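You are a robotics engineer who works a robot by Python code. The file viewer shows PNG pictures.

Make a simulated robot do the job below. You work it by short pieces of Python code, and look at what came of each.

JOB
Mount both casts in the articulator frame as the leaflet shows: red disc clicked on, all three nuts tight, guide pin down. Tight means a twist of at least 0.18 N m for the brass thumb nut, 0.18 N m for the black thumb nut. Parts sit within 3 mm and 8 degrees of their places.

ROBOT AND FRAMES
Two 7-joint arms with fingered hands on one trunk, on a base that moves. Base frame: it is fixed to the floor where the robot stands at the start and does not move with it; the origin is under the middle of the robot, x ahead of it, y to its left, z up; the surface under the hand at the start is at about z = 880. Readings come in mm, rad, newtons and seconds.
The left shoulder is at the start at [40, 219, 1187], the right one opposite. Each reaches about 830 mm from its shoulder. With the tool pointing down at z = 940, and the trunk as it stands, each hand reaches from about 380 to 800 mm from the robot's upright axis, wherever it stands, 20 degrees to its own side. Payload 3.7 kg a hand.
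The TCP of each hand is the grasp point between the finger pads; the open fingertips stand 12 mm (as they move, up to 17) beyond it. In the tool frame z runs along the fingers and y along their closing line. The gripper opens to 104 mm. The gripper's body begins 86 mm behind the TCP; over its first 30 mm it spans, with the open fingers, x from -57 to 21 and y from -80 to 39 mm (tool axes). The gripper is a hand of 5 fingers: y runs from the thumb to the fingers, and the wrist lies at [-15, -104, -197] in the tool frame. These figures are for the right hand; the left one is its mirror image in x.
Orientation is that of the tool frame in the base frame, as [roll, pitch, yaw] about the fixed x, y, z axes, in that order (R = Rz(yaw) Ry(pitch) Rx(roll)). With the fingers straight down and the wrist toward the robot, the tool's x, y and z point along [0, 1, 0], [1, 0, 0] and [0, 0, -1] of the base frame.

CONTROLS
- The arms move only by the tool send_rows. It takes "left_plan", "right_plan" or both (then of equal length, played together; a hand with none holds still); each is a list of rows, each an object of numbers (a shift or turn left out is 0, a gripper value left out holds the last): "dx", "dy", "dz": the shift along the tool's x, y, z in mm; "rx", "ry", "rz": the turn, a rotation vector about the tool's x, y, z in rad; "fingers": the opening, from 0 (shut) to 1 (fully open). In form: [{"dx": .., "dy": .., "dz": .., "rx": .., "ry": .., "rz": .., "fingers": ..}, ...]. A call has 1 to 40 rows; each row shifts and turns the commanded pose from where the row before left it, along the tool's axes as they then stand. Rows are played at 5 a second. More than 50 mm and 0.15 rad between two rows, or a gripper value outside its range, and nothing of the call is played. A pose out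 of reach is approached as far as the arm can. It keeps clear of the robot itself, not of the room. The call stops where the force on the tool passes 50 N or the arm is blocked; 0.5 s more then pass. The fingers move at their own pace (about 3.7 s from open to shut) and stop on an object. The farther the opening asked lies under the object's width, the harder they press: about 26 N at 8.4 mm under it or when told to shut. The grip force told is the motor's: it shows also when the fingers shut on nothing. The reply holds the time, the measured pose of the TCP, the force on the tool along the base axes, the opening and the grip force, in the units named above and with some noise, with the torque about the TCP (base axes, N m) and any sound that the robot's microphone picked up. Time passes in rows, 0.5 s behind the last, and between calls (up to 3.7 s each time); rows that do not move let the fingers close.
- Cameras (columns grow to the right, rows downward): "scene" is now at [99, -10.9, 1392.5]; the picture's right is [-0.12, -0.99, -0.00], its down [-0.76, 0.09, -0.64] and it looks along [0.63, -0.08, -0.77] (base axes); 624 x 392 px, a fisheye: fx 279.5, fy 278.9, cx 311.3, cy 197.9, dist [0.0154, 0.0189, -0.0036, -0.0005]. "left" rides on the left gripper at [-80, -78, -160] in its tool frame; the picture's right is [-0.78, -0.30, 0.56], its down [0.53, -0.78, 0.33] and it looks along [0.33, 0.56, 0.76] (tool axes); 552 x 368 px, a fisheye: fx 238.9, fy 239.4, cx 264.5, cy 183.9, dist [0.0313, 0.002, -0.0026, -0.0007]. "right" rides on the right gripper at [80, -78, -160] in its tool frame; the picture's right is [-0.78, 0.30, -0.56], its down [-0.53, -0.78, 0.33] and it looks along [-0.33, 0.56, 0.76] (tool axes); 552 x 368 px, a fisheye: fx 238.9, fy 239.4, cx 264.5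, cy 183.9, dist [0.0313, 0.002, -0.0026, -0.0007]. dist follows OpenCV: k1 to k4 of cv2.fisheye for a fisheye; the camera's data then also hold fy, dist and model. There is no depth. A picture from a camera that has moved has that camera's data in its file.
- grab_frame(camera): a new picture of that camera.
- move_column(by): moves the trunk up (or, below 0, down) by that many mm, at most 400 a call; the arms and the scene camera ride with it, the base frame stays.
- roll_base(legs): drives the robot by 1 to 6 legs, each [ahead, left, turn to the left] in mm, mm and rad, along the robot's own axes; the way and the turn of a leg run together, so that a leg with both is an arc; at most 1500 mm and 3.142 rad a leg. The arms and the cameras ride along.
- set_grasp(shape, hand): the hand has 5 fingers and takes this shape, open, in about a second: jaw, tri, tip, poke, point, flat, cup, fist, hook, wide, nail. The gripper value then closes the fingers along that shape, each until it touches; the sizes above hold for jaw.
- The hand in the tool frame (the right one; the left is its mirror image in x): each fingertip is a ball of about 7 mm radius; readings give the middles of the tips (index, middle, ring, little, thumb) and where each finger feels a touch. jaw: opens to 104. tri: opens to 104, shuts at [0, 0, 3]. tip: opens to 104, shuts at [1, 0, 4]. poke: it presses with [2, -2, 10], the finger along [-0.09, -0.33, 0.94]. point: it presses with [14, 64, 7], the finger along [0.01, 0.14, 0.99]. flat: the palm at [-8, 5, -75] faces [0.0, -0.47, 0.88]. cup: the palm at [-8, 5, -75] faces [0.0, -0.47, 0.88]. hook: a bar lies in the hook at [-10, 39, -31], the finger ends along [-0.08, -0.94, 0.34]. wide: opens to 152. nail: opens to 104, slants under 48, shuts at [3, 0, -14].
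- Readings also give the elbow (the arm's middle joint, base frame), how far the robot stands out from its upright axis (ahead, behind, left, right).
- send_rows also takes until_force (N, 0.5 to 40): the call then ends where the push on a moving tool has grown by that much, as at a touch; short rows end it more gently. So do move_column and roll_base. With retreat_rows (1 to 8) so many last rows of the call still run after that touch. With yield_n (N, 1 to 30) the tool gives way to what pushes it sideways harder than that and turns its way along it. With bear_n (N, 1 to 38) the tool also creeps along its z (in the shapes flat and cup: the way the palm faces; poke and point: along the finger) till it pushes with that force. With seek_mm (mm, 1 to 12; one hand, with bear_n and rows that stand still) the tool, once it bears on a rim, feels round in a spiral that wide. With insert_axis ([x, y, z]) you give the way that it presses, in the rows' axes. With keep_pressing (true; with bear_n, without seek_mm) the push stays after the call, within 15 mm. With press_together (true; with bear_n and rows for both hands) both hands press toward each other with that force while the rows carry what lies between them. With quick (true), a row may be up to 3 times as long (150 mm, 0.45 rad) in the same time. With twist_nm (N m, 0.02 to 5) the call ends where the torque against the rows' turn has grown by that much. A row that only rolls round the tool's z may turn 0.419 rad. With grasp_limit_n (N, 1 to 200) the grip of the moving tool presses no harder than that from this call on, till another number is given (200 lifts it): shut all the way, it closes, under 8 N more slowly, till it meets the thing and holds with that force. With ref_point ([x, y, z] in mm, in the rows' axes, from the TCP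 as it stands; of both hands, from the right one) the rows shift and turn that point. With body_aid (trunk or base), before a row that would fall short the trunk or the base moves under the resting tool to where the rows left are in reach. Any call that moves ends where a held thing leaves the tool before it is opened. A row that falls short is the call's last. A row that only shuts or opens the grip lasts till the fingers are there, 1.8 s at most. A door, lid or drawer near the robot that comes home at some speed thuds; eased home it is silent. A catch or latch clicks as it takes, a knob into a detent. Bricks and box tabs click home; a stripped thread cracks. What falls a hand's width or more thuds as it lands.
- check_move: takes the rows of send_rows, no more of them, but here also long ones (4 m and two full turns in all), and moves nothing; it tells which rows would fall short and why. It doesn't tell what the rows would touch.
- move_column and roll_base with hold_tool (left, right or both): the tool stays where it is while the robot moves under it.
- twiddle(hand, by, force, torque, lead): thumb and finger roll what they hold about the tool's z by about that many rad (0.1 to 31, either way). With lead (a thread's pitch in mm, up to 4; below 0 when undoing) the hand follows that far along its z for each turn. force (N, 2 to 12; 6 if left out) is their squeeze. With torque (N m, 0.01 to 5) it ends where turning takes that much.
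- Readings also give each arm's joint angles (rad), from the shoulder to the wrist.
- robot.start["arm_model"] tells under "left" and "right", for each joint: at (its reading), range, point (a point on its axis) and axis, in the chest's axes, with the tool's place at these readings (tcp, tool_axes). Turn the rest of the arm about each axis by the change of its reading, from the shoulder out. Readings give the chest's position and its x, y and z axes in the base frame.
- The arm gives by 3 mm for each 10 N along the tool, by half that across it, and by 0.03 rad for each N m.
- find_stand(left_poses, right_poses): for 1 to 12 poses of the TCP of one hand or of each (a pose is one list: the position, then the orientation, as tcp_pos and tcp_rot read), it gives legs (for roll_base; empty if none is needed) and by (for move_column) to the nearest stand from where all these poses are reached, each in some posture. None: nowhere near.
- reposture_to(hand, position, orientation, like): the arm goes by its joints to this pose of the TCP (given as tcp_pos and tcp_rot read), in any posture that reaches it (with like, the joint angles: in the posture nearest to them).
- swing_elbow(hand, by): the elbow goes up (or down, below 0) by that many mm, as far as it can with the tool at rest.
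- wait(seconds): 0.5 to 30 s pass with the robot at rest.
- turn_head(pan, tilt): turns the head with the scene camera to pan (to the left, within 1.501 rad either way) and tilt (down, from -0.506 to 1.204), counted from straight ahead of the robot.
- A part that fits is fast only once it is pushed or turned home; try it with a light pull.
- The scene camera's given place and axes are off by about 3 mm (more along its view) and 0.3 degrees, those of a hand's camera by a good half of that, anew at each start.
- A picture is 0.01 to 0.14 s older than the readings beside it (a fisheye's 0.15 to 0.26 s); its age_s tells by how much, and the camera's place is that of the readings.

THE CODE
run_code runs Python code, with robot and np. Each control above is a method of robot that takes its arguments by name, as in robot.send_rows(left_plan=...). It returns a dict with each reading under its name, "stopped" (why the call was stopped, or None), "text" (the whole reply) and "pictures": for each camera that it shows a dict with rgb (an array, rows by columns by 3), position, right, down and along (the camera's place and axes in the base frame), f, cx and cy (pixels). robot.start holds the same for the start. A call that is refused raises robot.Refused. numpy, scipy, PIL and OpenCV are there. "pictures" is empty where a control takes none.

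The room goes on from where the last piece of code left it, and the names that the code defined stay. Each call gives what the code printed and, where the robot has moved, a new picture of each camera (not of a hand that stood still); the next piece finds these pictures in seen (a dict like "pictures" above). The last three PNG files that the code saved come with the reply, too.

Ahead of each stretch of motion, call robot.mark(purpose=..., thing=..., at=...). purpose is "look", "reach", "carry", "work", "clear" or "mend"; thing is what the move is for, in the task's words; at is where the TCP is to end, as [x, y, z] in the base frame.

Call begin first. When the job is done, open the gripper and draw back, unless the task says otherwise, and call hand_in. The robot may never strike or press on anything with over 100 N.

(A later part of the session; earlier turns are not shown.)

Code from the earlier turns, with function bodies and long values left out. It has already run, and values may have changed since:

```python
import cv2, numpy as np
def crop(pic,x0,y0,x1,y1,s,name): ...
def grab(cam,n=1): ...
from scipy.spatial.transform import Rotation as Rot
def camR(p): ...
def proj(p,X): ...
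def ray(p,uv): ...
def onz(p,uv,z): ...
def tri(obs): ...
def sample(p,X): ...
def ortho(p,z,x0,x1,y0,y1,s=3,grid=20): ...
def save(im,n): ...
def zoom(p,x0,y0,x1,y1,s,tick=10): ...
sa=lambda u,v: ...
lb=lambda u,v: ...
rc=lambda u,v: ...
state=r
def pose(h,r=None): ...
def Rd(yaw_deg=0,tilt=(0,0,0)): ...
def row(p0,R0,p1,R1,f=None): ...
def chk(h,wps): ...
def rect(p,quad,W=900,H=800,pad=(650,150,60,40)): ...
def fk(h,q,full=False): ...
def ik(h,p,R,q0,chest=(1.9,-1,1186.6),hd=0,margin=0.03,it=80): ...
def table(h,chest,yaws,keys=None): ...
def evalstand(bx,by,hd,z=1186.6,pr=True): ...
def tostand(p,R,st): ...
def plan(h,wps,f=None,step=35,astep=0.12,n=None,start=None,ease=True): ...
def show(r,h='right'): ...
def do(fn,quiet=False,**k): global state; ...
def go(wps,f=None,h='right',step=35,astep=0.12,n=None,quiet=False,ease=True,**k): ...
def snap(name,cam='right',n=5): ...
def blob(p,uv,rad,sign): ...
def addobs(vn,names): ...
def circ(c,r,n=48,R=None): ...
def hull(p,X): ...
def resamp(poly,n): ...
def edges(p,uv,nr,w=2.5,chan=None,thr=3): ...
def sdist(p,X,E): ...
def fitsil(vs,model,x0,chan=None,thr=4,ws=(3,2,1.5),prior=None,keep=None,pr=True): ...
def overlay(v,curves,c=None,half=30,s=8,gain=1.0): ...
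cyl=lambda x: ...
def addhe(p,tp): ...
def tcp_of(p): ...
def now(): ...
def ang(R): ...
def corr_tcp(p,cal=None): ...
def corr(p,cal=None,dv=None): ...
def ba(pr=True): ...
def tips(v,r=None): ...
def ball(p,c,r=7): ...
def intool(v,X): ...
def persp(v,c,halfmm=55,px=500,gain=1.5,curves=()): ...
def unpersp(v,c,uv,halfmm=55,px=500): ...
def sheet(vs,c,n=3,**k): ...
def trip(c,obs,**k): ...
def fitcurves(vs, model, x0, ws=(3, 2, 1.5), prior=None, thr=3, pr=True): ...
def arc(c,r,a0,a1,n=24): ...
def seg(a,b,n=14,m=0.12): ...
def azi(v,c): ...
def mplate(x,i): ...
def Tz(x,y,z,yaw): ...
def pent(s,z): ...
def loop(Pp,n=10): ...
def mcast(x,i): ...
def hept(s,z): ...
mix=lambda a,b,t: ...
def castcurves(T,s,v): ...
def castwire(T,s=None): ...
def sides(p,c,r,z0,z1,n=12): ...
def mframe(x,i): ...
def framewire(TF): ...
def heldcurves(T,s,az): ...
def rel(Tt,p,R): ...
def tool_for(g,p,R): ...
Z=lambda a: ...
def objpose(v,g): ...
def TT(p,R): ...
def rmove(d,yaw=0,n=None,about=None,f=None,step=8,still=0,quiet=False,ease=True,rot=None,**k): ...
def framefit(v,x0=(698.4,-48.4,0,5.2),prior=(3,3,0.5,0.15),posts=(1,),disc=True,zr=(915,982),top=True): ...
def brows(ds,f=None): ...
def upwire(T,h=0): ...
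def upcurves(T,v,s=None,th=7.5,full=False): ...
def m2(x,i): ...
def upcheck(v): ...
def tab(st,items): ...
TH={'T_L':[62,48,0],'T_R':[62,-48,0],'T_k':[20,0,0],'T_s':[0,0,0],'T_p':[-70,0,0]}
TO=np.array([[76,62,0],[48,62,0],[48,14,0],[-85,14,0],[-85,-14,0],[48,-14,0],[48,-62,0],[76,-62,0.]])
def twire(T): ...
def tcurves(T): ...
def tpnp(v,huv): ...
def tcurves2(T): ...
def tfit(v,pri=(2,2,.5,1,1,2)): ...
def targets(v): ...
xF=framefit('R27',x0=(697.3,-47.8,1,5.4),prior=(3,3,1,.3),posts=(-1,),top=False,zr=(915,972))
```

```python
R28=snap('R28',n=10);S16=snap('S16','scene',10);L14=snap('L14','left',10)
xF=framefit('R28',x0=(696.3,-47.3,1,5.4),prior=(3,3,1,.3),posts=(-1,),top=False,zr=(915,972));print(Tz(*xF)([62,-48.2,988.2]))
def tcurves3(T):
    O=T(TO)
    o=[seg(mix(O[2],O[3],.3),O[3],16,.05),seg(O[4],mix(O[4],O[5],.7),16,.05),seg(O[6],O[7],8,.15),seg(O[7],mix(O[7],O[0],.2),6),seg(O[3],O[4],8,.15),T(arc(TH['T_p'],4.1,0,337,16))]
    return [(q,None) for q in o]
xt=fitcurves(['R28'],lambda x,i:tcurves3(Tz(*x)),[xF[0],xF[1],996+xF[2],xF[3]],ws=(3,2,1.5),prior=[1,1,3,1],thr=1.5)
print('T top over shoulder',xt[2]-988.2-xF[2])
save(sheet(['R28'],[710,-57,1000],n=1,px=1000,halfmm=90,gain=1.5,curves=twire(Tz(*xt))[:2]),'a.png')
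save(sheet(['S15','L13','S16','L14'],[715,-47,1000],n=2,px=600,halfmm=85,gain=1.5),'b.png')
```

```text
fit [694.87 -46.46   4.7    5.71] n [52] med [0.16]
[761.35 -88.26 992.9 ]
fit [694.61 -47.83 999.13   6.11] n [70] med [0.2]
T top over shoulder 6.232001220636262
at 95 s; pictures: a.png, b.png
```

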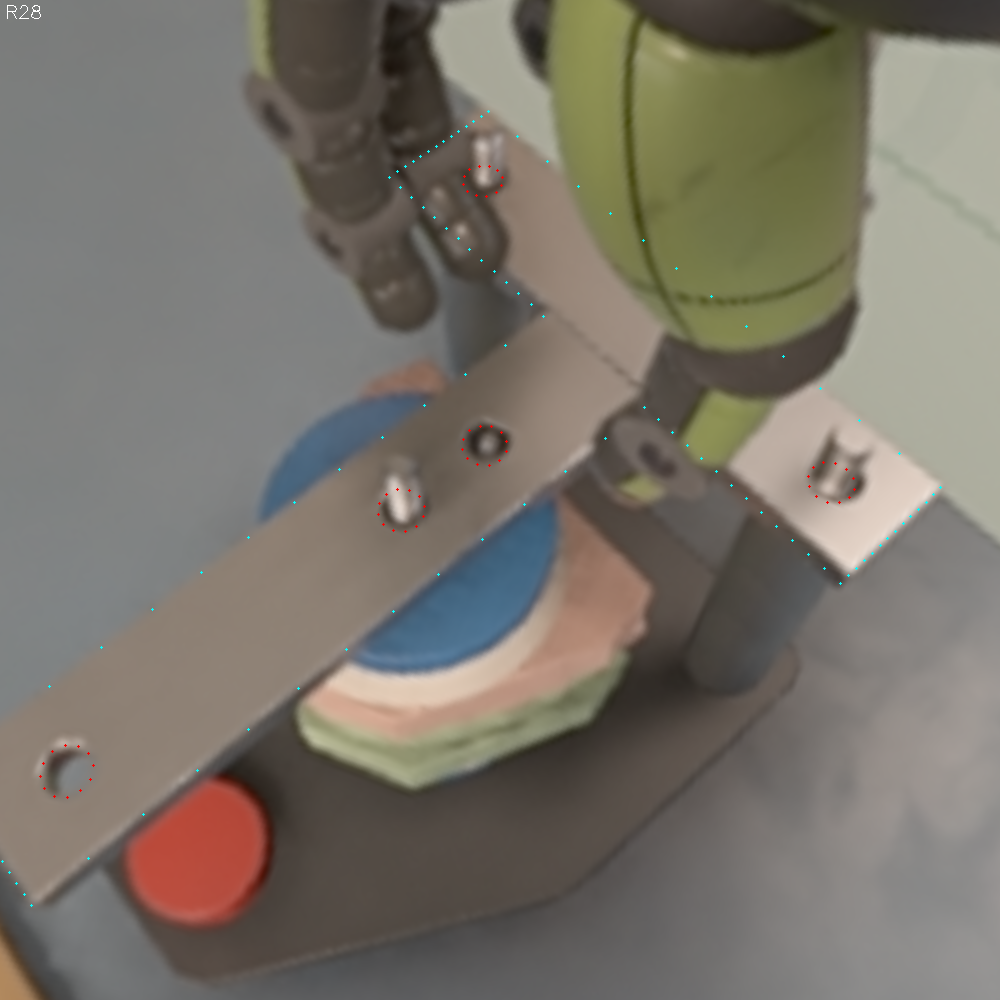

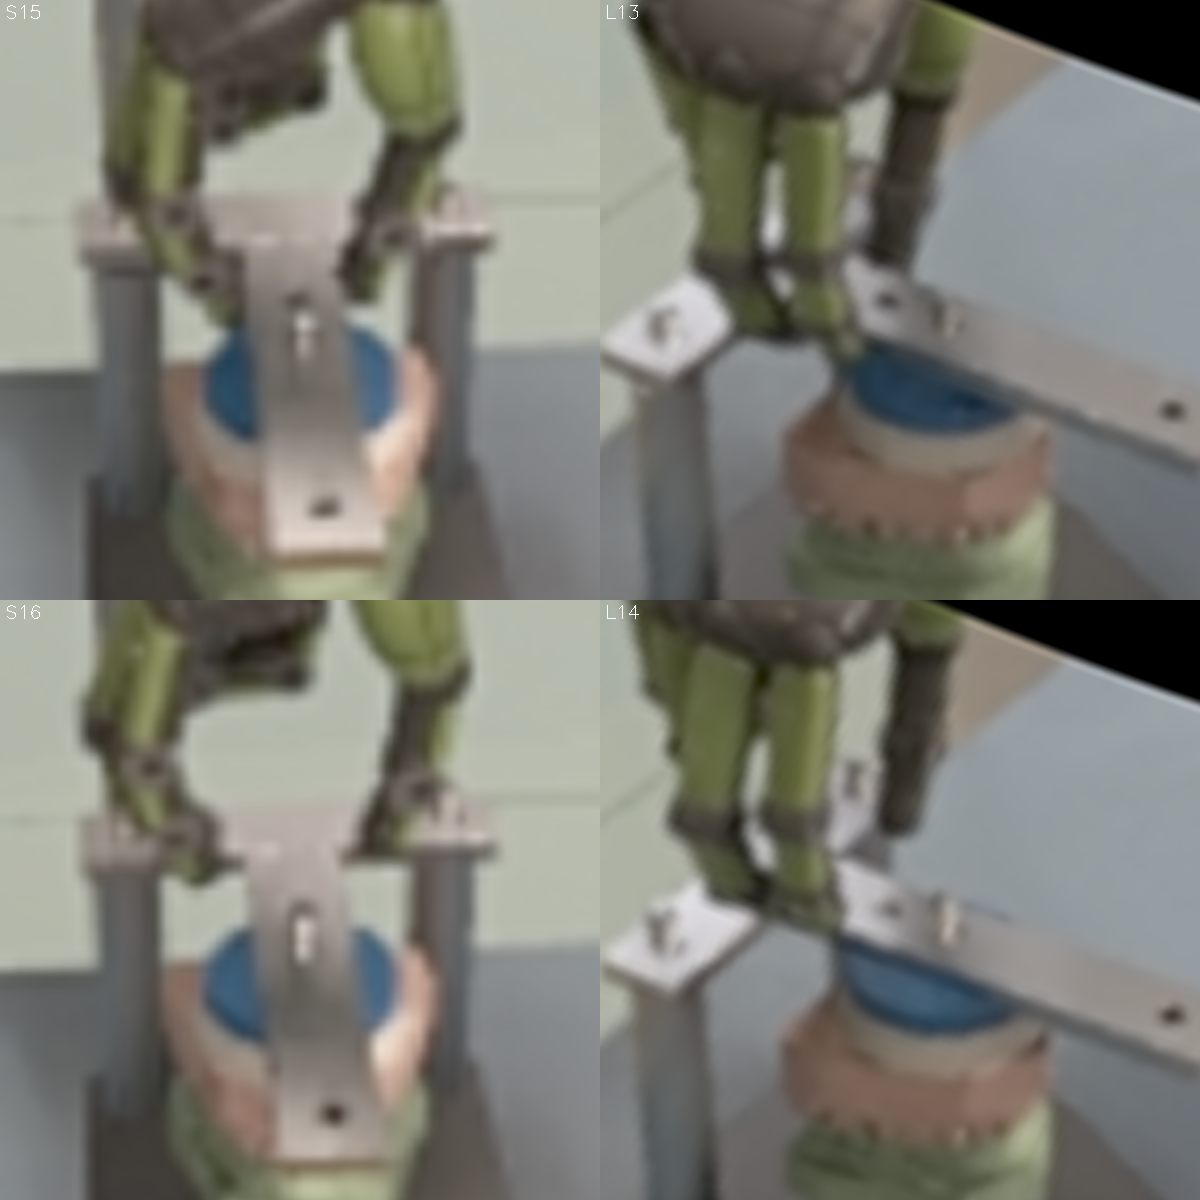

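```python
p,R=pose('right');RN=Rd(108)
n1=np.array([336.3,-24.0,901.8])
print(chk('right',[([690,-45,1050],RN),([480,-35,1020],RN),(n1+[0,0,30],RN),(n1,RN),([480,-20,1020],Rd(80)),([680,0,1060],Rd(35)),([753,7,1030],Rd(20)),([753,7,1005],Rd(20)),([753,7,1005],Rd(-20))])['text'])
robot.mark(purpose='reach',thing='brass thumb nut',at=[float(a) for a in n1])
do('send_rows',True,right_plan=plan('right',[([715,-45,1046],Rd(96)),([600,-40,1045],Rd(99)),([440,-30,990],Rd(105)),(n1+[0,0,34],RN)],step=30))
do('set_grasp',shape='tip',hand='right')
```

```text
every row is in reach
right fingertips at the last pose, as now bent (base frame): [[781.0, 6.0, 1000.0], [775.0, -11.0, 1000.0], [739.0, -15.0, 1060.0], [734.0, -26.0, 1066.0], [730.0, 15.0, 1001.0]]
time: 101.1
right_tcp_pos: [337.6, -24.9, 935.1]
right_tcp_rot: [3.139, 0.004, -2.824]
right_wrist_force: [0.3, -0.6, 0.2]
right_torque: [0.01, -0.04, 0.0]
right_opening: 92.3
right_grasp_force: 0.1
right_shape: tip
right_fingertips: [[0.1, 58.4, 1.9], [-9.2, -3.6, -44.1], [-24.4, -7.7, -55.8], [-37.1, -7.9, -61.8], [0.3, -58.7, 1.1]]
right_joint angles: [0.855, 0.798, -1.019, 2.423, 1.302, -1.272, -0.108]
right_elbow: [418.9, -397.9, 1037.0]
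chest position: [63.7, -65.5, 1184.4]
at 101 s; pictures: scene, right
```

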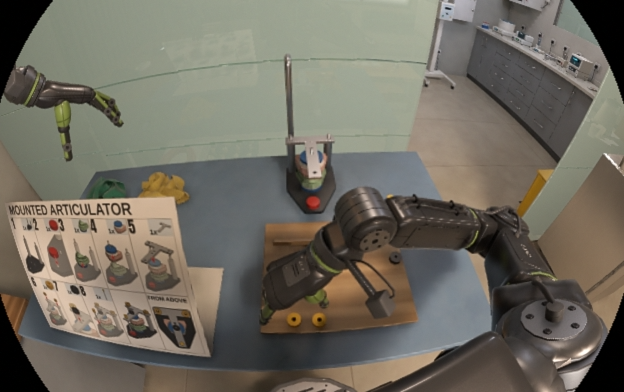

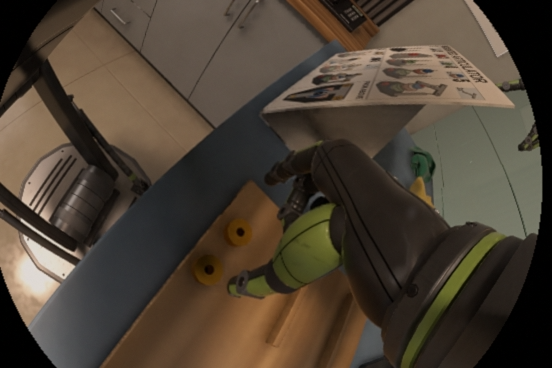

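```python
R29=snap('R29',n=8)
YEL=(0.6,0.6,-1.5)
xn=fitsil(['R29'],cyl,[336.3,-24,888.5,902.5,12.9],chan=YEL,prior=[3,3,.2,.2,.5])
xn2=fitsil(['R29'],cyl,[337,-70,888.5,902.5,12.9],chan=YEL,prior=[3,3,.2,.2,.5])
fitsil(['R29','R23','R2c','L2','R22'],cyl,[336.3,-24,888.5,902.5,12.9],chan=YEL)
save(sheet(['R29'],[337,-35,905],n=1,px=900,halfmm=60,gain=1.6,curves=[cyl(xn),cyl(xn2),tips('R29')]),'a.png')
```

```text
fit [335.1  -22.74 892.19 902.49  12.45] n [70] med [np.float64(0.16)]
fit [335.83 -68.82 891.95 902.49  12.58] n [69] med [np.float64(0.15)]
fit [336.61 -24.38 893.87 904.92  12.38] n [37, 69, 70, 66, 67] med [np.float64(0.69), np.float64(0.32), np.float64(0.22), np.float64(0.47), np.float64(0.34)]
at 103 s; pictures: a.png
```

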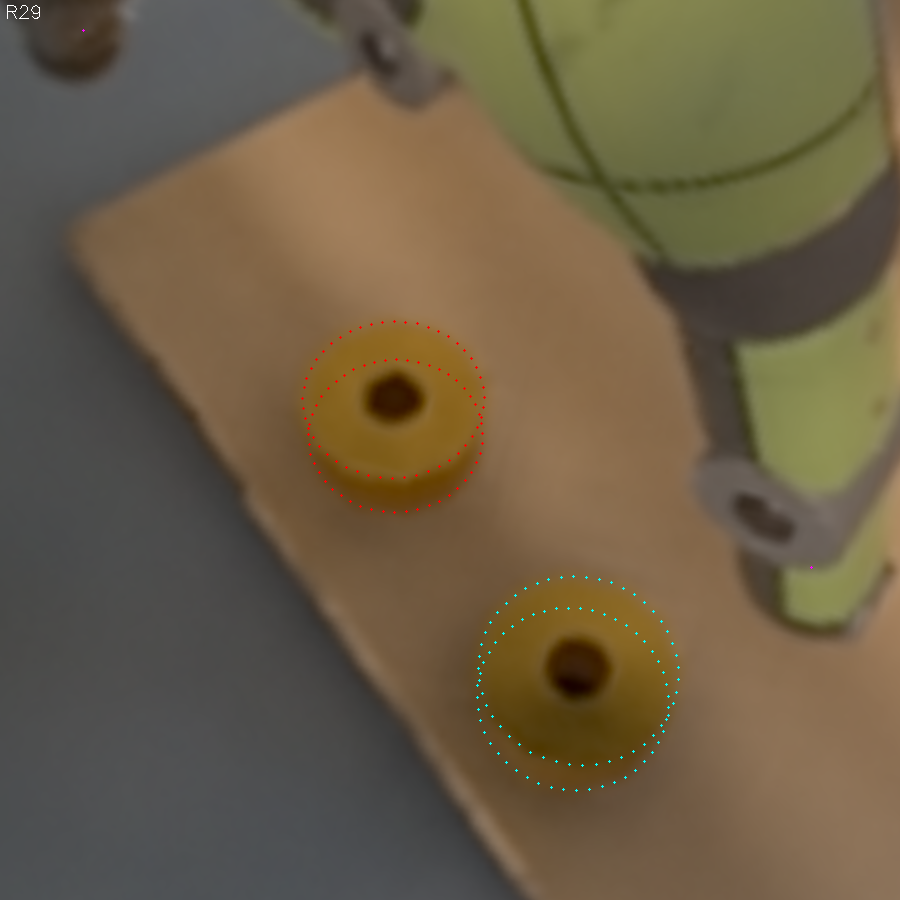

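```python
n1=np.array([335.5,-23.2,902.0])
rows=plan('right',[(n1+[0,0,17],RN)],f=34/104,n=11)+plan('right',[(n1,RN)],n=4,start=(n1+[0,0,17],RN))
do('send_rows',right_plan=rows,until_force=3)
R30=snap('R30',n=6)
xn=fitsil(['R30'],cyl,[335.5,-23.2,892.2,902.5,12.5],chan=YEL,prior=[3,3,.2,.2,.1])
t,R=corr(R30)['T'];print('nut top in tool',R.inv().apply(np.r_[xn[:2],902.5]-t))
save(sheet(['R30'],[337,-35,905],n=1,px=800,halfmm=50,gain=1.6,curves=[cyl(xn),tips('R30')]),'a.png')
```

```text
time: 109.8
right_tcp_pos: [336.0, -23.3, 900.4]
right_tcp_rot: [-3.138, 0.0, -2.833]
right_wrist_force: [-0.2, 0.0, -0.7]
right_torque: [0.03, -0.01, 0.0]
right_opening: 34.1
right_grasp_force: 0.1
right_shape: tip
right_fingertips: [[-0.1, 23.7, 3.9], [-7.3, -4.2, -47.1], [-25.3, -6.7, -55.5], [-35.7, -8.0, -62.3], [0.1, -25.5, 3.2]]
right_joint angles: [0.78, 0.796, -1.075, 2.389, 1.203, -1.227, -0.143]
right_elbow: [410.9, -401.1, 1024.0]
right joints allow a turn about the tool's z of: [0.349, -3.665]
chest position: [63.7, -65.5, 1184.4]
fit [335.4  -23.42 892.13 902.56  12.46] n [70] med [np.float64(0.14)]
nut top in tool [ 0.61  0.06 -2.1 ]
at 110 s; pictures: scene, right, a.png
```

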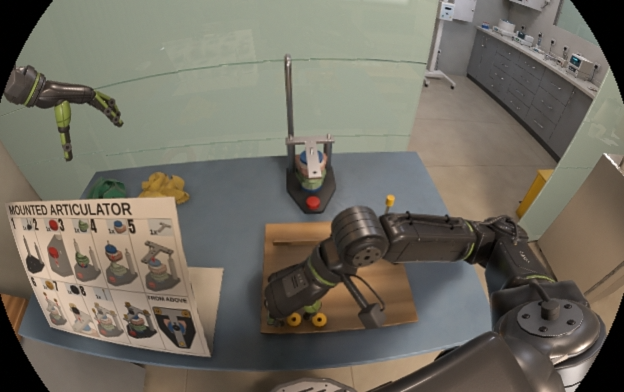

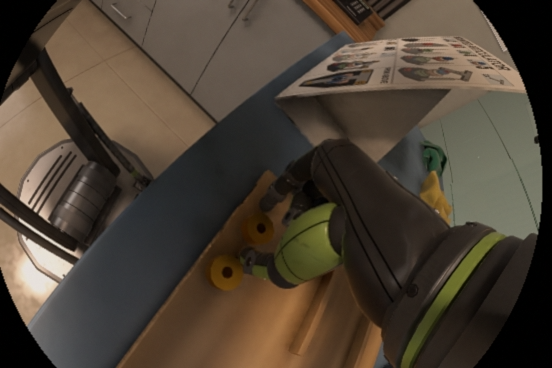

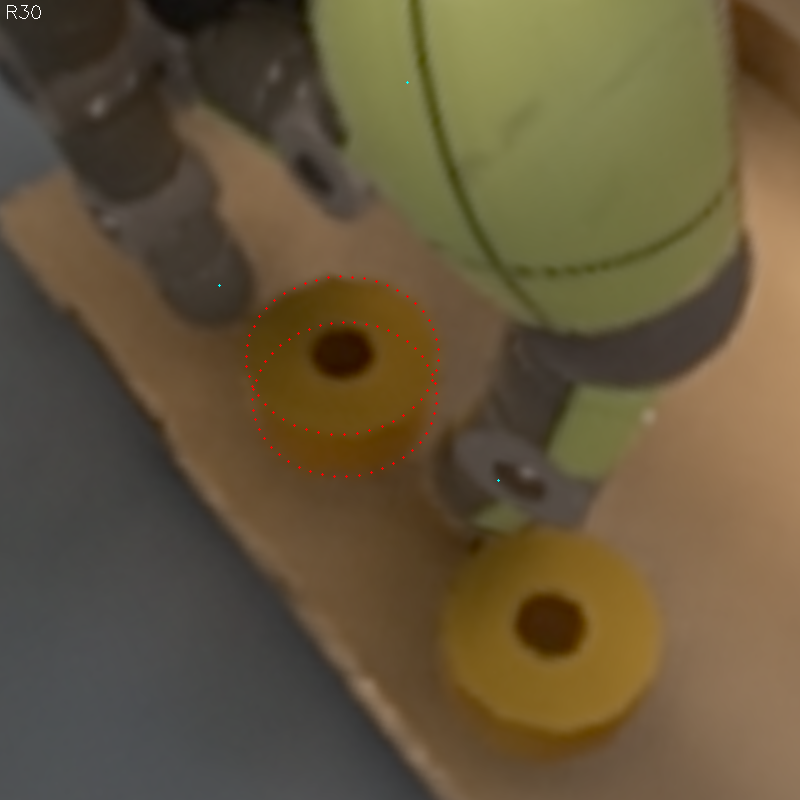

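```python
do('send_rows',right_plan=[{'fingers':10/104},{}],grasp_limit_n=12)
R31=snap('R31',n=6)
if state['right_grasp_force']>5 and state['right_opening']>15:
    robot.mark(purpose='carry',thing='brass thumb nut',at=[753.5,7,1020])
    RP=Rd(22)
    do('send_rows',right_plan=plan('right',[([345,-22,945],Rd(106)),([480,-15,1040],Rd(80)),([660,0,1065],Rd(40)),([753.5,7,1044],RP)],step=28)+[{},{}])
```

```text
time: 111.1
right_tcp_pos: [335.9, -23.7, 900.3]
right_tcp_rot: [-3.138, 0.0, -2.833]
right_wrist_force: [-0.4, -1.3, -0.3]
right_mean force: [-0.2, -0.04, 0.13]
right_torque: [0.01, -0.03, -0.05]
right_opening: 23.9
right_grasp_force: 12.3
right_shape: tip
right_fingertips: [[1.1, 17.0, 3.5], [-8.3, -4.2, -55.2], [-24.6, -7.1, -63.0], [-36.3, -7.0, -67.8], [-0.8, -18.0, 2.3]]
right_touch: [[2.6, 13.3, 3.9], -, -, -, [-1.2, -12.2, 2.0]]
right_joint angles: [0.78, 0.798, -1.075, 2.391, 1.203, -1.225, -0.143]
right_elbow: [410.9, -401.1, 1024.0]
right joints allow a turn about the tool's z of: [0.349, -3.665]
chest position: [63.7, -65.5, 1184.4]
time: 116.4
right_tcp_pos: [752.9, 8.1, 1043.8]
right_tcp_rot: [-3.139, 0.004, 1.963]
right_wrist_force: [0.1, 0.0, 0.1]
right_mean force: [-0.09, 0.4, -0.12]
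right_torque: [0.02, 0.0, 0.0]
right_opening: 23.7
right_grasp_force: 12.2
right_shape: tip
right_fingertips: [[1.1, 17.0, 3.5], [-7.5, -2.9, -57.6], [-25.2, -4.5, -66.3], [-37.0, -6.3, -70.4], [0.8, -17.2, 2.3]]
right_touch: [[2.3, 13.1, 3.2], -, -, -, [0.1, -12.2, 2.7]]
right_joint angles: [1.391, 0.417, -0.997, 1.164, 0.85, -1.4, 0.548]
right_elbow: [486.5, -266.1, 1141.6]
right joints allow a turn about the tool's z of: [1.222, -1.047]
chest position: [65.5, -64.2, 1182.6]
at 116 s; pictures: scene, right
```

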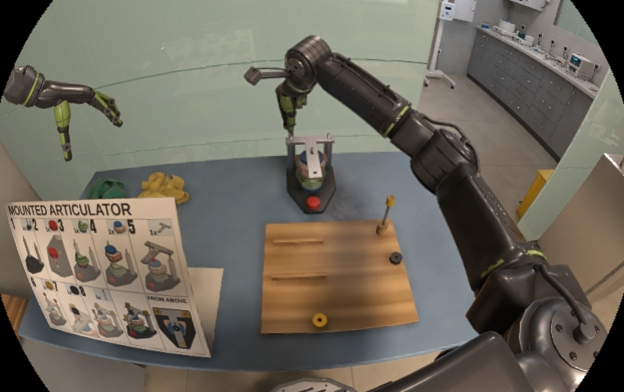

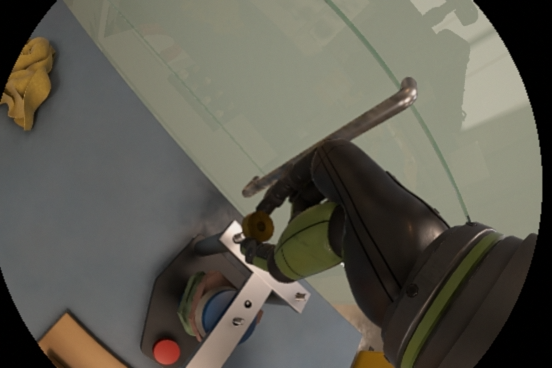

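```python
R32=snap('R32',n=10)
def nutfit(v,r=12.5,h=10.4,zt=-2.1,chan=YEL,tilt=4):
    def m(x):
        Rr=Rot.from_rotvec(np.radians([x[3],x[4],0]));c=np.array([x[0],x[1],x[2]+h/2])
        return intool(v,c+Rr.apply(cyl([0,0,-h/2,h/2,r])))
    x=fitsil([v],m,[0.3,0,zt,0,0],chan=chan,prior=[2,2,.3,tilt/2,tilt]);return x,m(x)
x,wn31=nutfit('R31');x,wn=nutfit('R32');print(wn[48:].mean(0))
save(np.hstack([sheet(['R31'],wn31.mean(0),n=1,px=750,halfmm=45,gain=1.6,curves=[wn31]),sheet(['R32'],wn.mean(0)-[0,0,15],n=1,px=750,halfmm=45,gain=1.4,curves=[wn]+framewire(Tz(696.5,-47,1,5.5))[:1]+twire(Tz(696.5,-47,996,5.5))[:2])]),'a.png')
```

```text
fit [ 0.1   1.55 -2.14  0.36  2.14] n [57] med [np.float64(0.16)]
fit [ 0.7   2.31 -1.16  2.44  3.83] n [61] med [np.float64(0.14)]
[ 754.44    9.83 1034.57]
at 116 s; pictures: a.png
```

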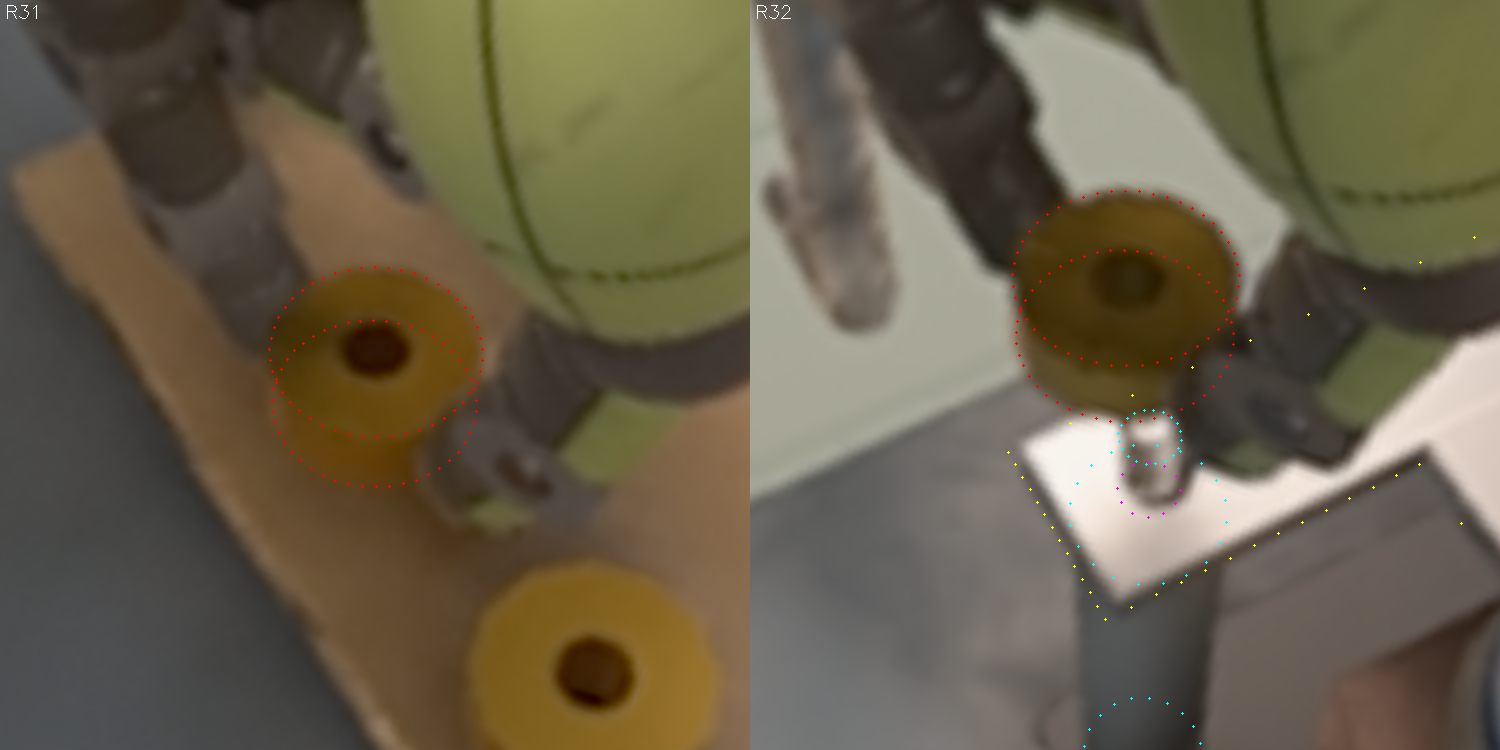

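```python
def asmcurves(x,v,parts):
    T=Tz(x[0],x[1],x[2],x[3]);O=T(TO);o=[]
    E={'Lend':seg(O[0],O[1],10),'Lfront':seg(O[1],O[2],12),'Lstem':seg(O[2],mix(O[2],O[3],.75),16),'Rstem':seg(O[5],mix(O[5],O[4],.7),16),'Rfront':seg(O[5],O[6],10),'Rend':seg(O[6],O[7],8),'front':seg(O[3],O[4],8),'Lback':seg(O[0],mix(O[0],O[7],.3),8),'Lback0':seg(O[0],mix(O[0],O[7],.06),4,.25),
       'Lstem2':seg(mix(O[2],O[3],.55),O[3],12),'Rstem2':seg(mix(O[5],O[4],.7),O[4],10)}
    return [(E[k],None) for k in parts]
xa=fitcurves(['R32'],lambda x,i:asmcurves(x,'R32',['Lend','Lfront','Lstem','Rstem','Rfront','Rend','Lback0']),[696.3,-48.5,996.5,5.6],ws=(3,2,1.5),prior=[3,3,1,.5])
xF=framefit('R32',x0=(696.5,-48,1,5.5),prior=(3,3,1,.3),top=False,zr=(915,960))
print('stud by T',Tz(*xa)(TH['T_L']),'by post',Tz(*xF)([62,48.2,988.2]))
print('hole',onz(corr(R32),unpersp('R32',wn.mean(0)-[0,0,15],(1157,478),halfmm=45,px=750),996.5))
print('nut hole',onz(corr(R32),unpersp('R32',wn.mean(0)-[0,0,15],(1128,280),halfmm=45,px=750),1045.9))
save(sheet(['R32'],[725,-35,1000],n=1,px=1000,halfmm=85,gain=1.4,curves=framewire(Tz(*xF))[::2]+twire(Tz(*xa))[:2]),'a.png')
```

```text
fit [698.72 -49.72 997.04   6.33] n [73] med [0.1]
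fit [697.91 -47.84   0.18   5.57] n [56] med [0.07]
stud by T [755.05   4.82 997.04] by post [754.94   6.14 988.38]
hole [754.43   5.09 996.5 ]
nut hole [ 753.71    9.7  1045.9 ]
at 116 s; pictures: a.png
```

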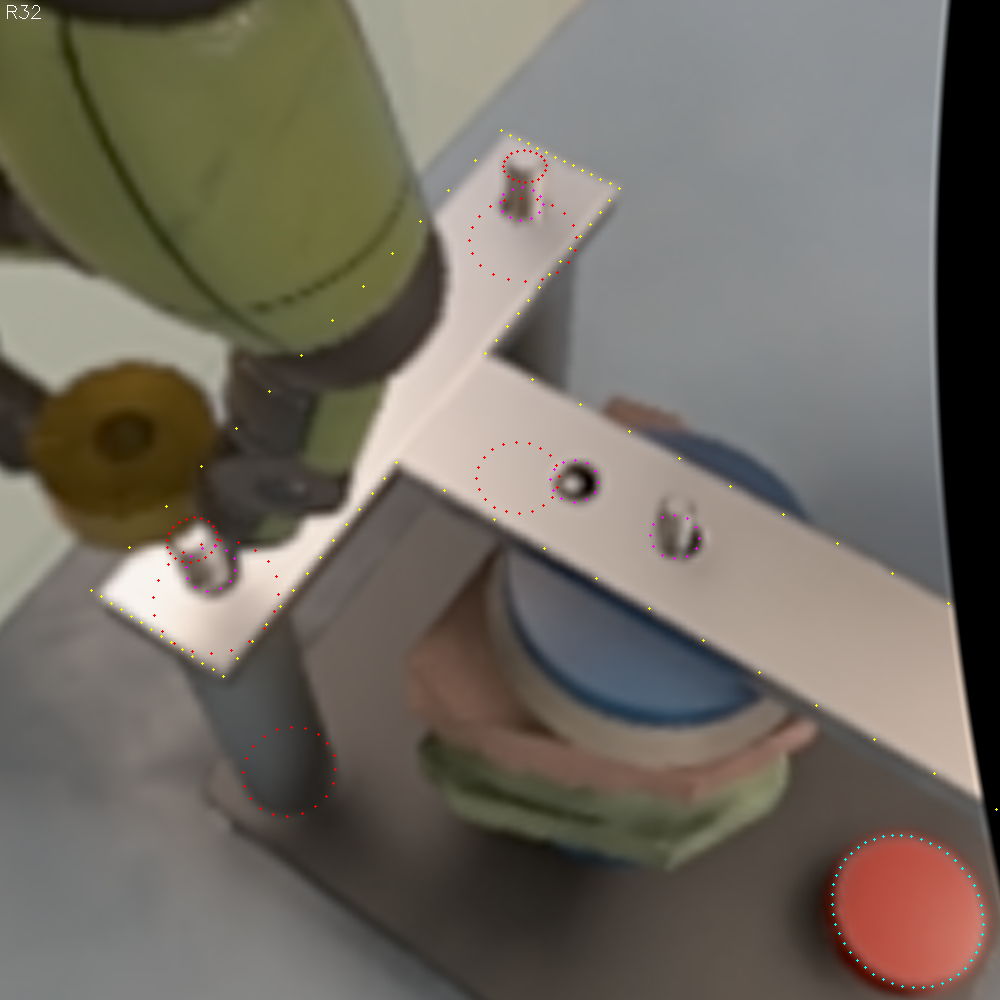

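```python
rmove([0.6,-3.8,-17],step=5,still=1)
```

```text
time: 117.7
right_tcp_pos: [754.5, 5.3, 1026.0]
right_tcp_rot: [-3.141, 0.004, 1.963]
right_wrist_force: [0.8, 0.6, -0.6]
right_torque: [0.0, 0.02, -0.01]
right_opening: 23.7
right_grasp_force: 12.2
right_shape: tip
right_fingertips: [[1.1, 17.0, 3.5], [-7.5, -2.9, -57.6], [-25.2, -4.5, -66.3], [-37.0, -6.3, -70.4], [-0.2, -16.6, 1.9]]
right_touch: [[2.9, 12.8, 2.9], -, -, -, [-1.2, -12.4, 2.2]]
right_joint angles: [1.358, 0.429, -0.998, 1.176, 0.838, -1.374, 0.552]
right_elbow: [487.6, -270.6, 1131.9]
right joints allow a turn about the tool's z of: [1.222, -1.047]
chest position: [65.6, -64.2, 1182.6]
at 118 s; pictures: scene, right
```

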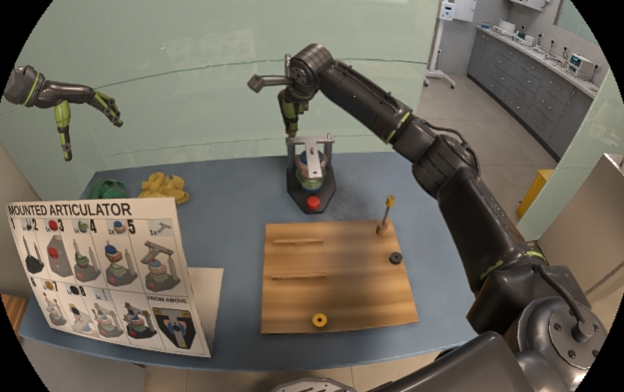

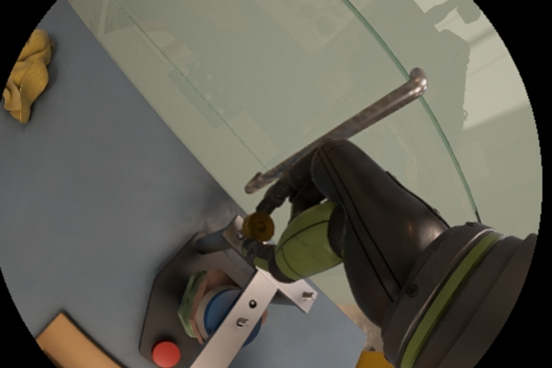

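```python
R33=snap('R33',n=10)
x,wn=nutfit('R33');print('nut',wn[48:].mean(0),wn[:48].mean(0))
xa=fitcurves(['R33'],lambda x,i:asmcurves(x,'R33',['Lstem','Rstem','Rfront','Rend']),xa,ws=(3,2,1.5),prior=[3,3,.5,.2])
xF=framefit('R33',x0=(697.5,-48,.5,5.5),prior=(3,3,.5,.2),top=False,zr=(915,965))
print('stud by T',Tz(*xa)(TH['T_L']),'by post',Tz(*xF)([62,48.2,988.2]))
S17=snap('S17','scene',10);L15=snap('L15','left',10)
save(np.hstack([sheet(['R33'],[754,6,1005],n=1,px=520,halfmm=45,gain=1.4,curves=[wn]+framewire(Tz(*xF))[:1]+twire(Tz(*xa))[:2]),sheet(['S17','L15'],[754,6,1005],n=2,px=520,halfmm=45)]),'a.png')
```

```text
fit [ 0.09  2.31 -1.05  1.    2.58] n [58] med [np.float64(0.1)]
nut [ 756.45    6.42 1016.65] [ 756.78    6.09 1027.04]
fit [698.73 -48.72 994.17   6.37] n [50] med [0.07]
fit [698.22 -47.18  -3.31   5.47] n [54] med [0.11]
stud by T [755.02   5.86 994.17] by post [755.34   6.71 984.89]
at 118 s; pictures: a.png
```

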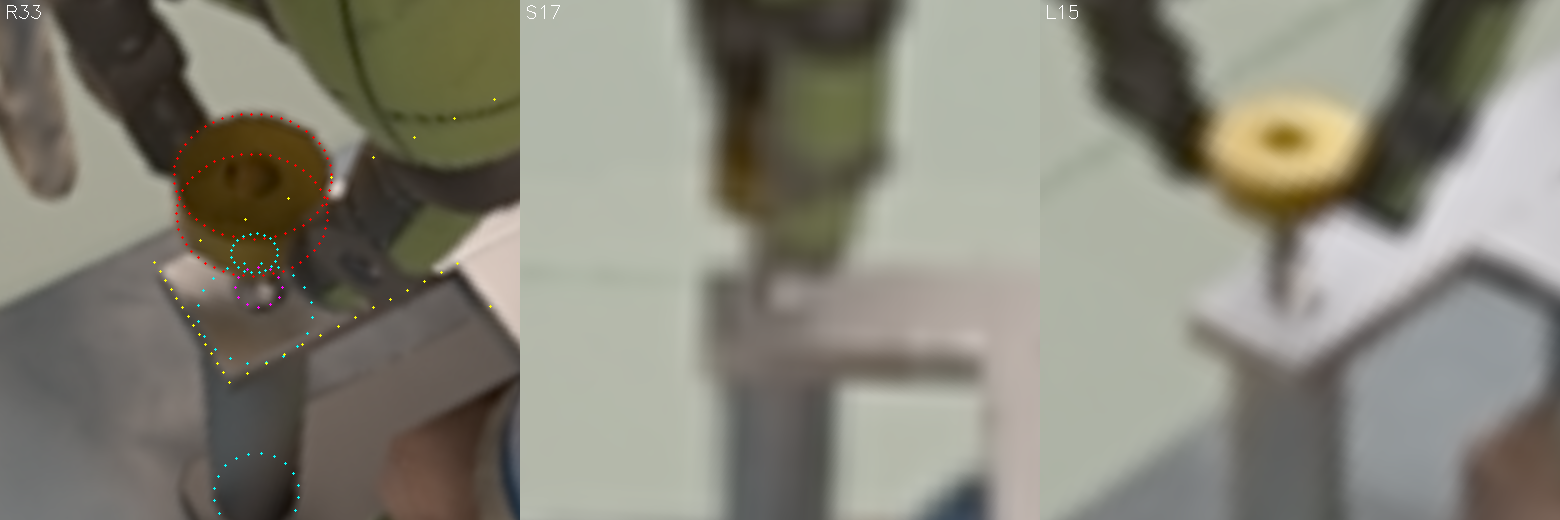

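```python
do('send_rows',right_plan=brows([[-0.6,0,-1.2]]+[[0,0,-1.4]]*13),until_force=3)
```

```text
time: 120.9
right_tcp_pos: [753.9, 5.4, 1012.1]
right_tcp_rot: [-3.141, 0.004, 1.963]
right_wrist_force: [1.1, -0.1, 2.4]
right_torque: [0.02, -0.02, 0.01]
right_opening: 23.7
right_grasp_force: 12.3
right_shape: tip
right_fingertips: [[1.1, 17.0, 3.5], [-7.5, -2.9, -57.6], [-25.2, -4.5, -66.3], [-37.0, -6.3, -70.4], [0.7, -17.7, 2.4]]
right_touch: [[1.8, 12.6, 3.5], -, -, -, [-1.5, -12.3, 1.9]]
right_joint angles: [1.33, 0.435, -1.0, 1.185, 0.824, -1.353, 0.557]
right_elbow: [486.5, -270.1, 1124.4]
right joints allow a turn about the tool's z of: [1.222, -1.047]
chest position: [65.3, -64.2, 1182.6]
stopped in row 13 (right hand): the force on the tool changed by as much as was asked; the commanded pose now lies on the row's line, as far along as the tool got
at 121 s; pictures: scene, right
```

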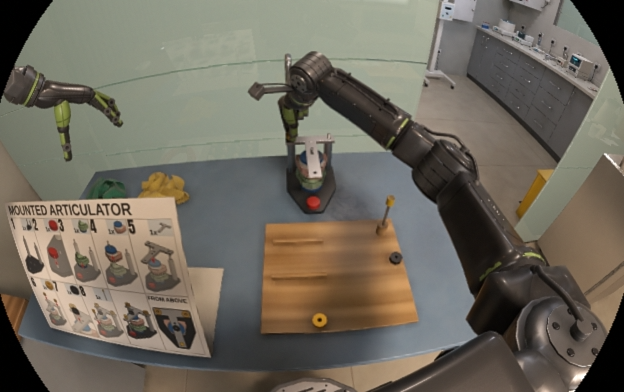

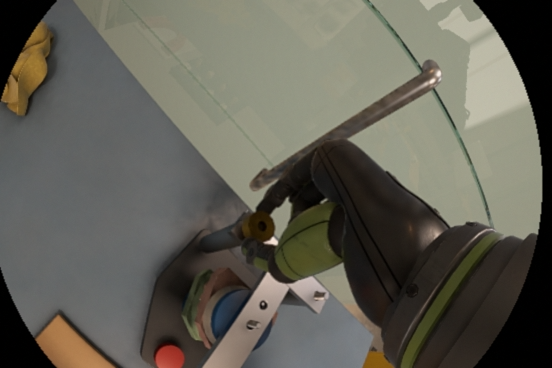

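```python
cnt=[40]
def look(c,half=45,name='a.png',n=8):
    cnt[0]+=1;i=cnt[0];vs=['R%d'%i,'S%d'%i,'L%d'%i]
    for v,cam in zip(vs,('right','scene','left')):snap(v,cam,n)
    save(sheet(vs,c,n=3,px=540,halfmm=half),name);return vs[0]
v=look([754,6,1005]);x,wn=nutfit(v);print('nut',wn[48:].mean(0),wn[:48].mean(0))
xF=framefit(v,x0=(697.5,-48,-1,5.5),prior=(3,3,1,.2),top=False,zr=(915,965));print(Tz(*xF)([62,48.2,988.2]))
```

```text
fit [-0.17  2.6  -0.97  1.78  0.25] n [60] med [np.float64(0.14)]
nut [ 756.22    6.17 1002.68] [ 756.52    6.28 1013.07]
fit [698.17 -47.24  -1.41   5.65] n [49] med [0.08]
[755.13   6.82 986.79]
at 121 s; pictures: a.png
```

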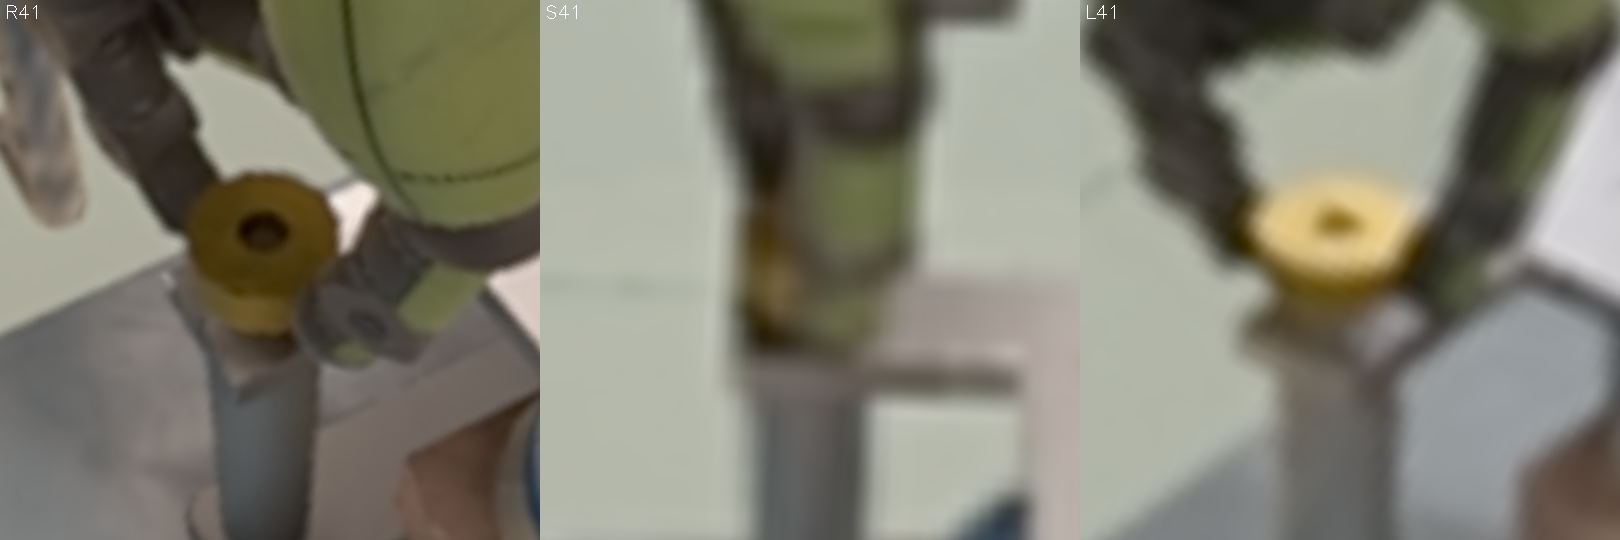

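```python
robot.mark(purpose='work',thing='brass thumb nut',at=[754,6,1008])
do('twiddle',hand='right',by=9.0,force=8,torque=0.25,lead=1.25)
```

```text
time: 147.2
right_tcp_pos: [753.5, 3.6, 1010.3]
right_tcp_rot: [-3.139, 0.004, 1.963]
right_wrist_force: [-0.4, 0.4, 0.7]
right_torque: [-0.04, 0.01, 0.0]
right_opening: 28.4
right_grasp_force: 0.1
right_shape: tip
right_fingertips: [[8.2, 19.8, 3.7], [-8.3, -3.1, -50.7], [-25.5, -5.8, -59.2], [-36.2, -7.2, -65.3], [-7.0, -19.2, 2.8]]
right_joint angles: [1.325, 0.436, -1.0, 1.19, 0.822, -1.351, 0.56]
right_elbow: [484.7, -270.3, 1121.4]
chest position: [65.5, -64.2, 1182.6]
fingers rolled: 9.146
strokes: 13
at 147 s; pictures: scene, right
```

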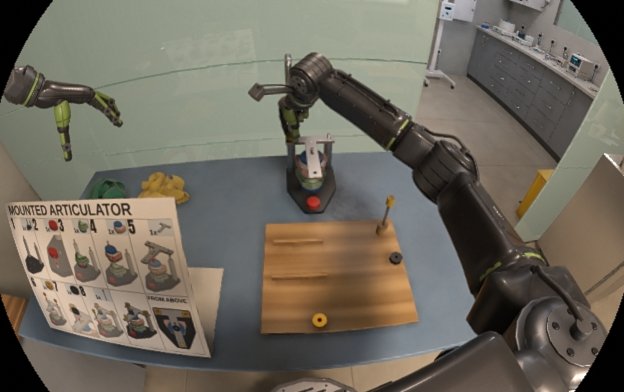

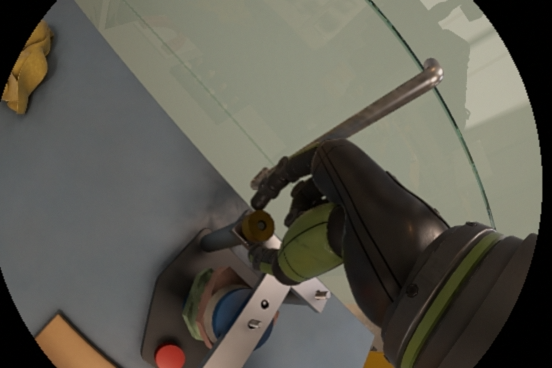

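```python
v=look([754,6,1005]);x,wn=nutfit(v);print('nut',wn[48:].mean(0),wn[:48].mean(0))
xF=framefit(v,x0=(697.5,-48,-1,5.5),prior=(3,3,1,.2),top=False,zr=(915,965));print(Tz(*xF)([62,48.2,988.2]))
```

```text
fit [ 0.43  3.19 -0.94 -0.51  1.7 ] n [70] med [np.float64(0.17)]
nut [ 756.27    5.33 1000.83] [ 756.3     5.06 1011.23]
fit [698.34 -48.49  -0.98   5.65] n [48] med [0.09]
[755.29   5.59 987.22]
at 147 s; pictures: a.png
```

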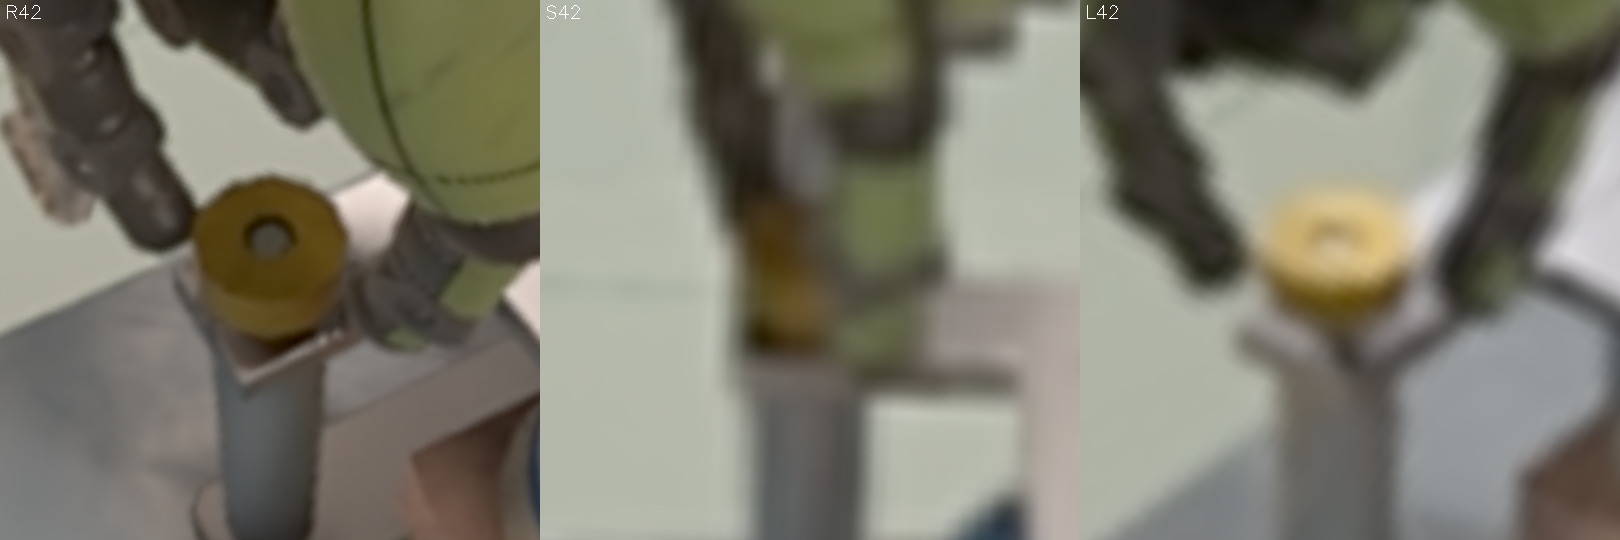

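```python
do('twiddle',hand='right',by=14.0,force=8,torque=0.25,lead=2.0)
```

```text
time: 210.6
right_tcp_pos: [751.2, 4.1, 1006.5]
right_tcp_rot: [-3.139, 0.001, 1.078]
right_wrist_force: [-0.1, 0.3, 0.7]
right_mean force: [-0.07, -0.88, -0.02]
right_torque: [0.01, 0.03, 0.02]
right_opening: 30.4
right_grasp_force: 0.1
right_shape: tip
right_fingertips: [[-0.5, 22.2, 3.9], [-8.4, -3.8, -50.0], [-24.8, -6.2, -59.8], [-37.3, -7.1, -64.6], [-2.4, -23.5, 2.7]]
right_joint angles: [1.271, 0.101, -0.735, 0.958, 0.152, -1.794, 1.194]
right_elbow: [468.4, -168.8, 1102.1]
chest position: [66.3, -63.5, 1184.1]
fingers rolled: 12.776
strokes: 15
at 211 s; pictures: scene, right
```

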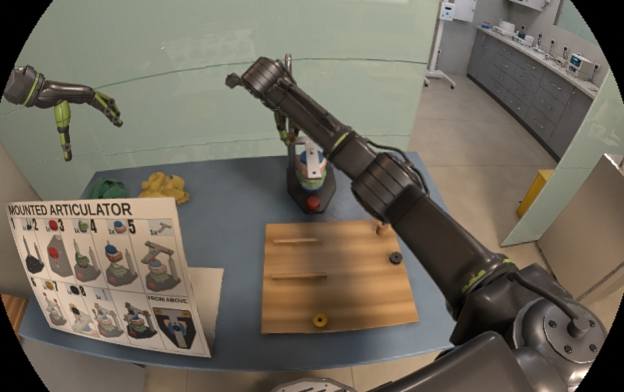

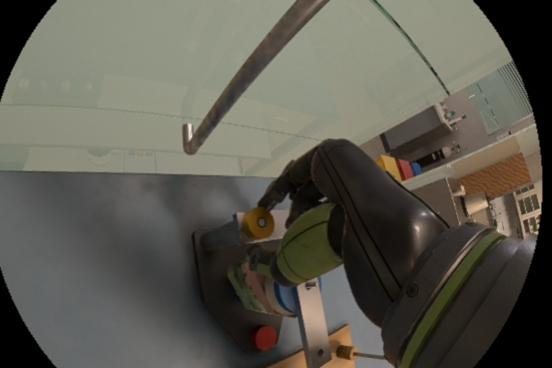

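```python
v=look([754,6,1005]);x,wn=nutfit(v);print('nut',wn[48:].mean(0),wn[:48].mean(0))
xF=framefit(v,x0=(697.5,-48,-1,5.5),prior=(3,3,1,.2),top=False,zr=(915,965));print(Tz(*xF)([62,48.2,988.2]))
```

```text
fit [ 2.78  3.86 -3.76  1.15  0.89] n [70] med [np.float64(0.11)]
nut [755.85   4.84 999.85] [ 755.98    4.6  1010.25]
fit [698.37 -48.05  -0.26   5.6 ] n [50] med [0.11]
[755.37   5.97 987.94]
at 211 s; pictures: a.png
```

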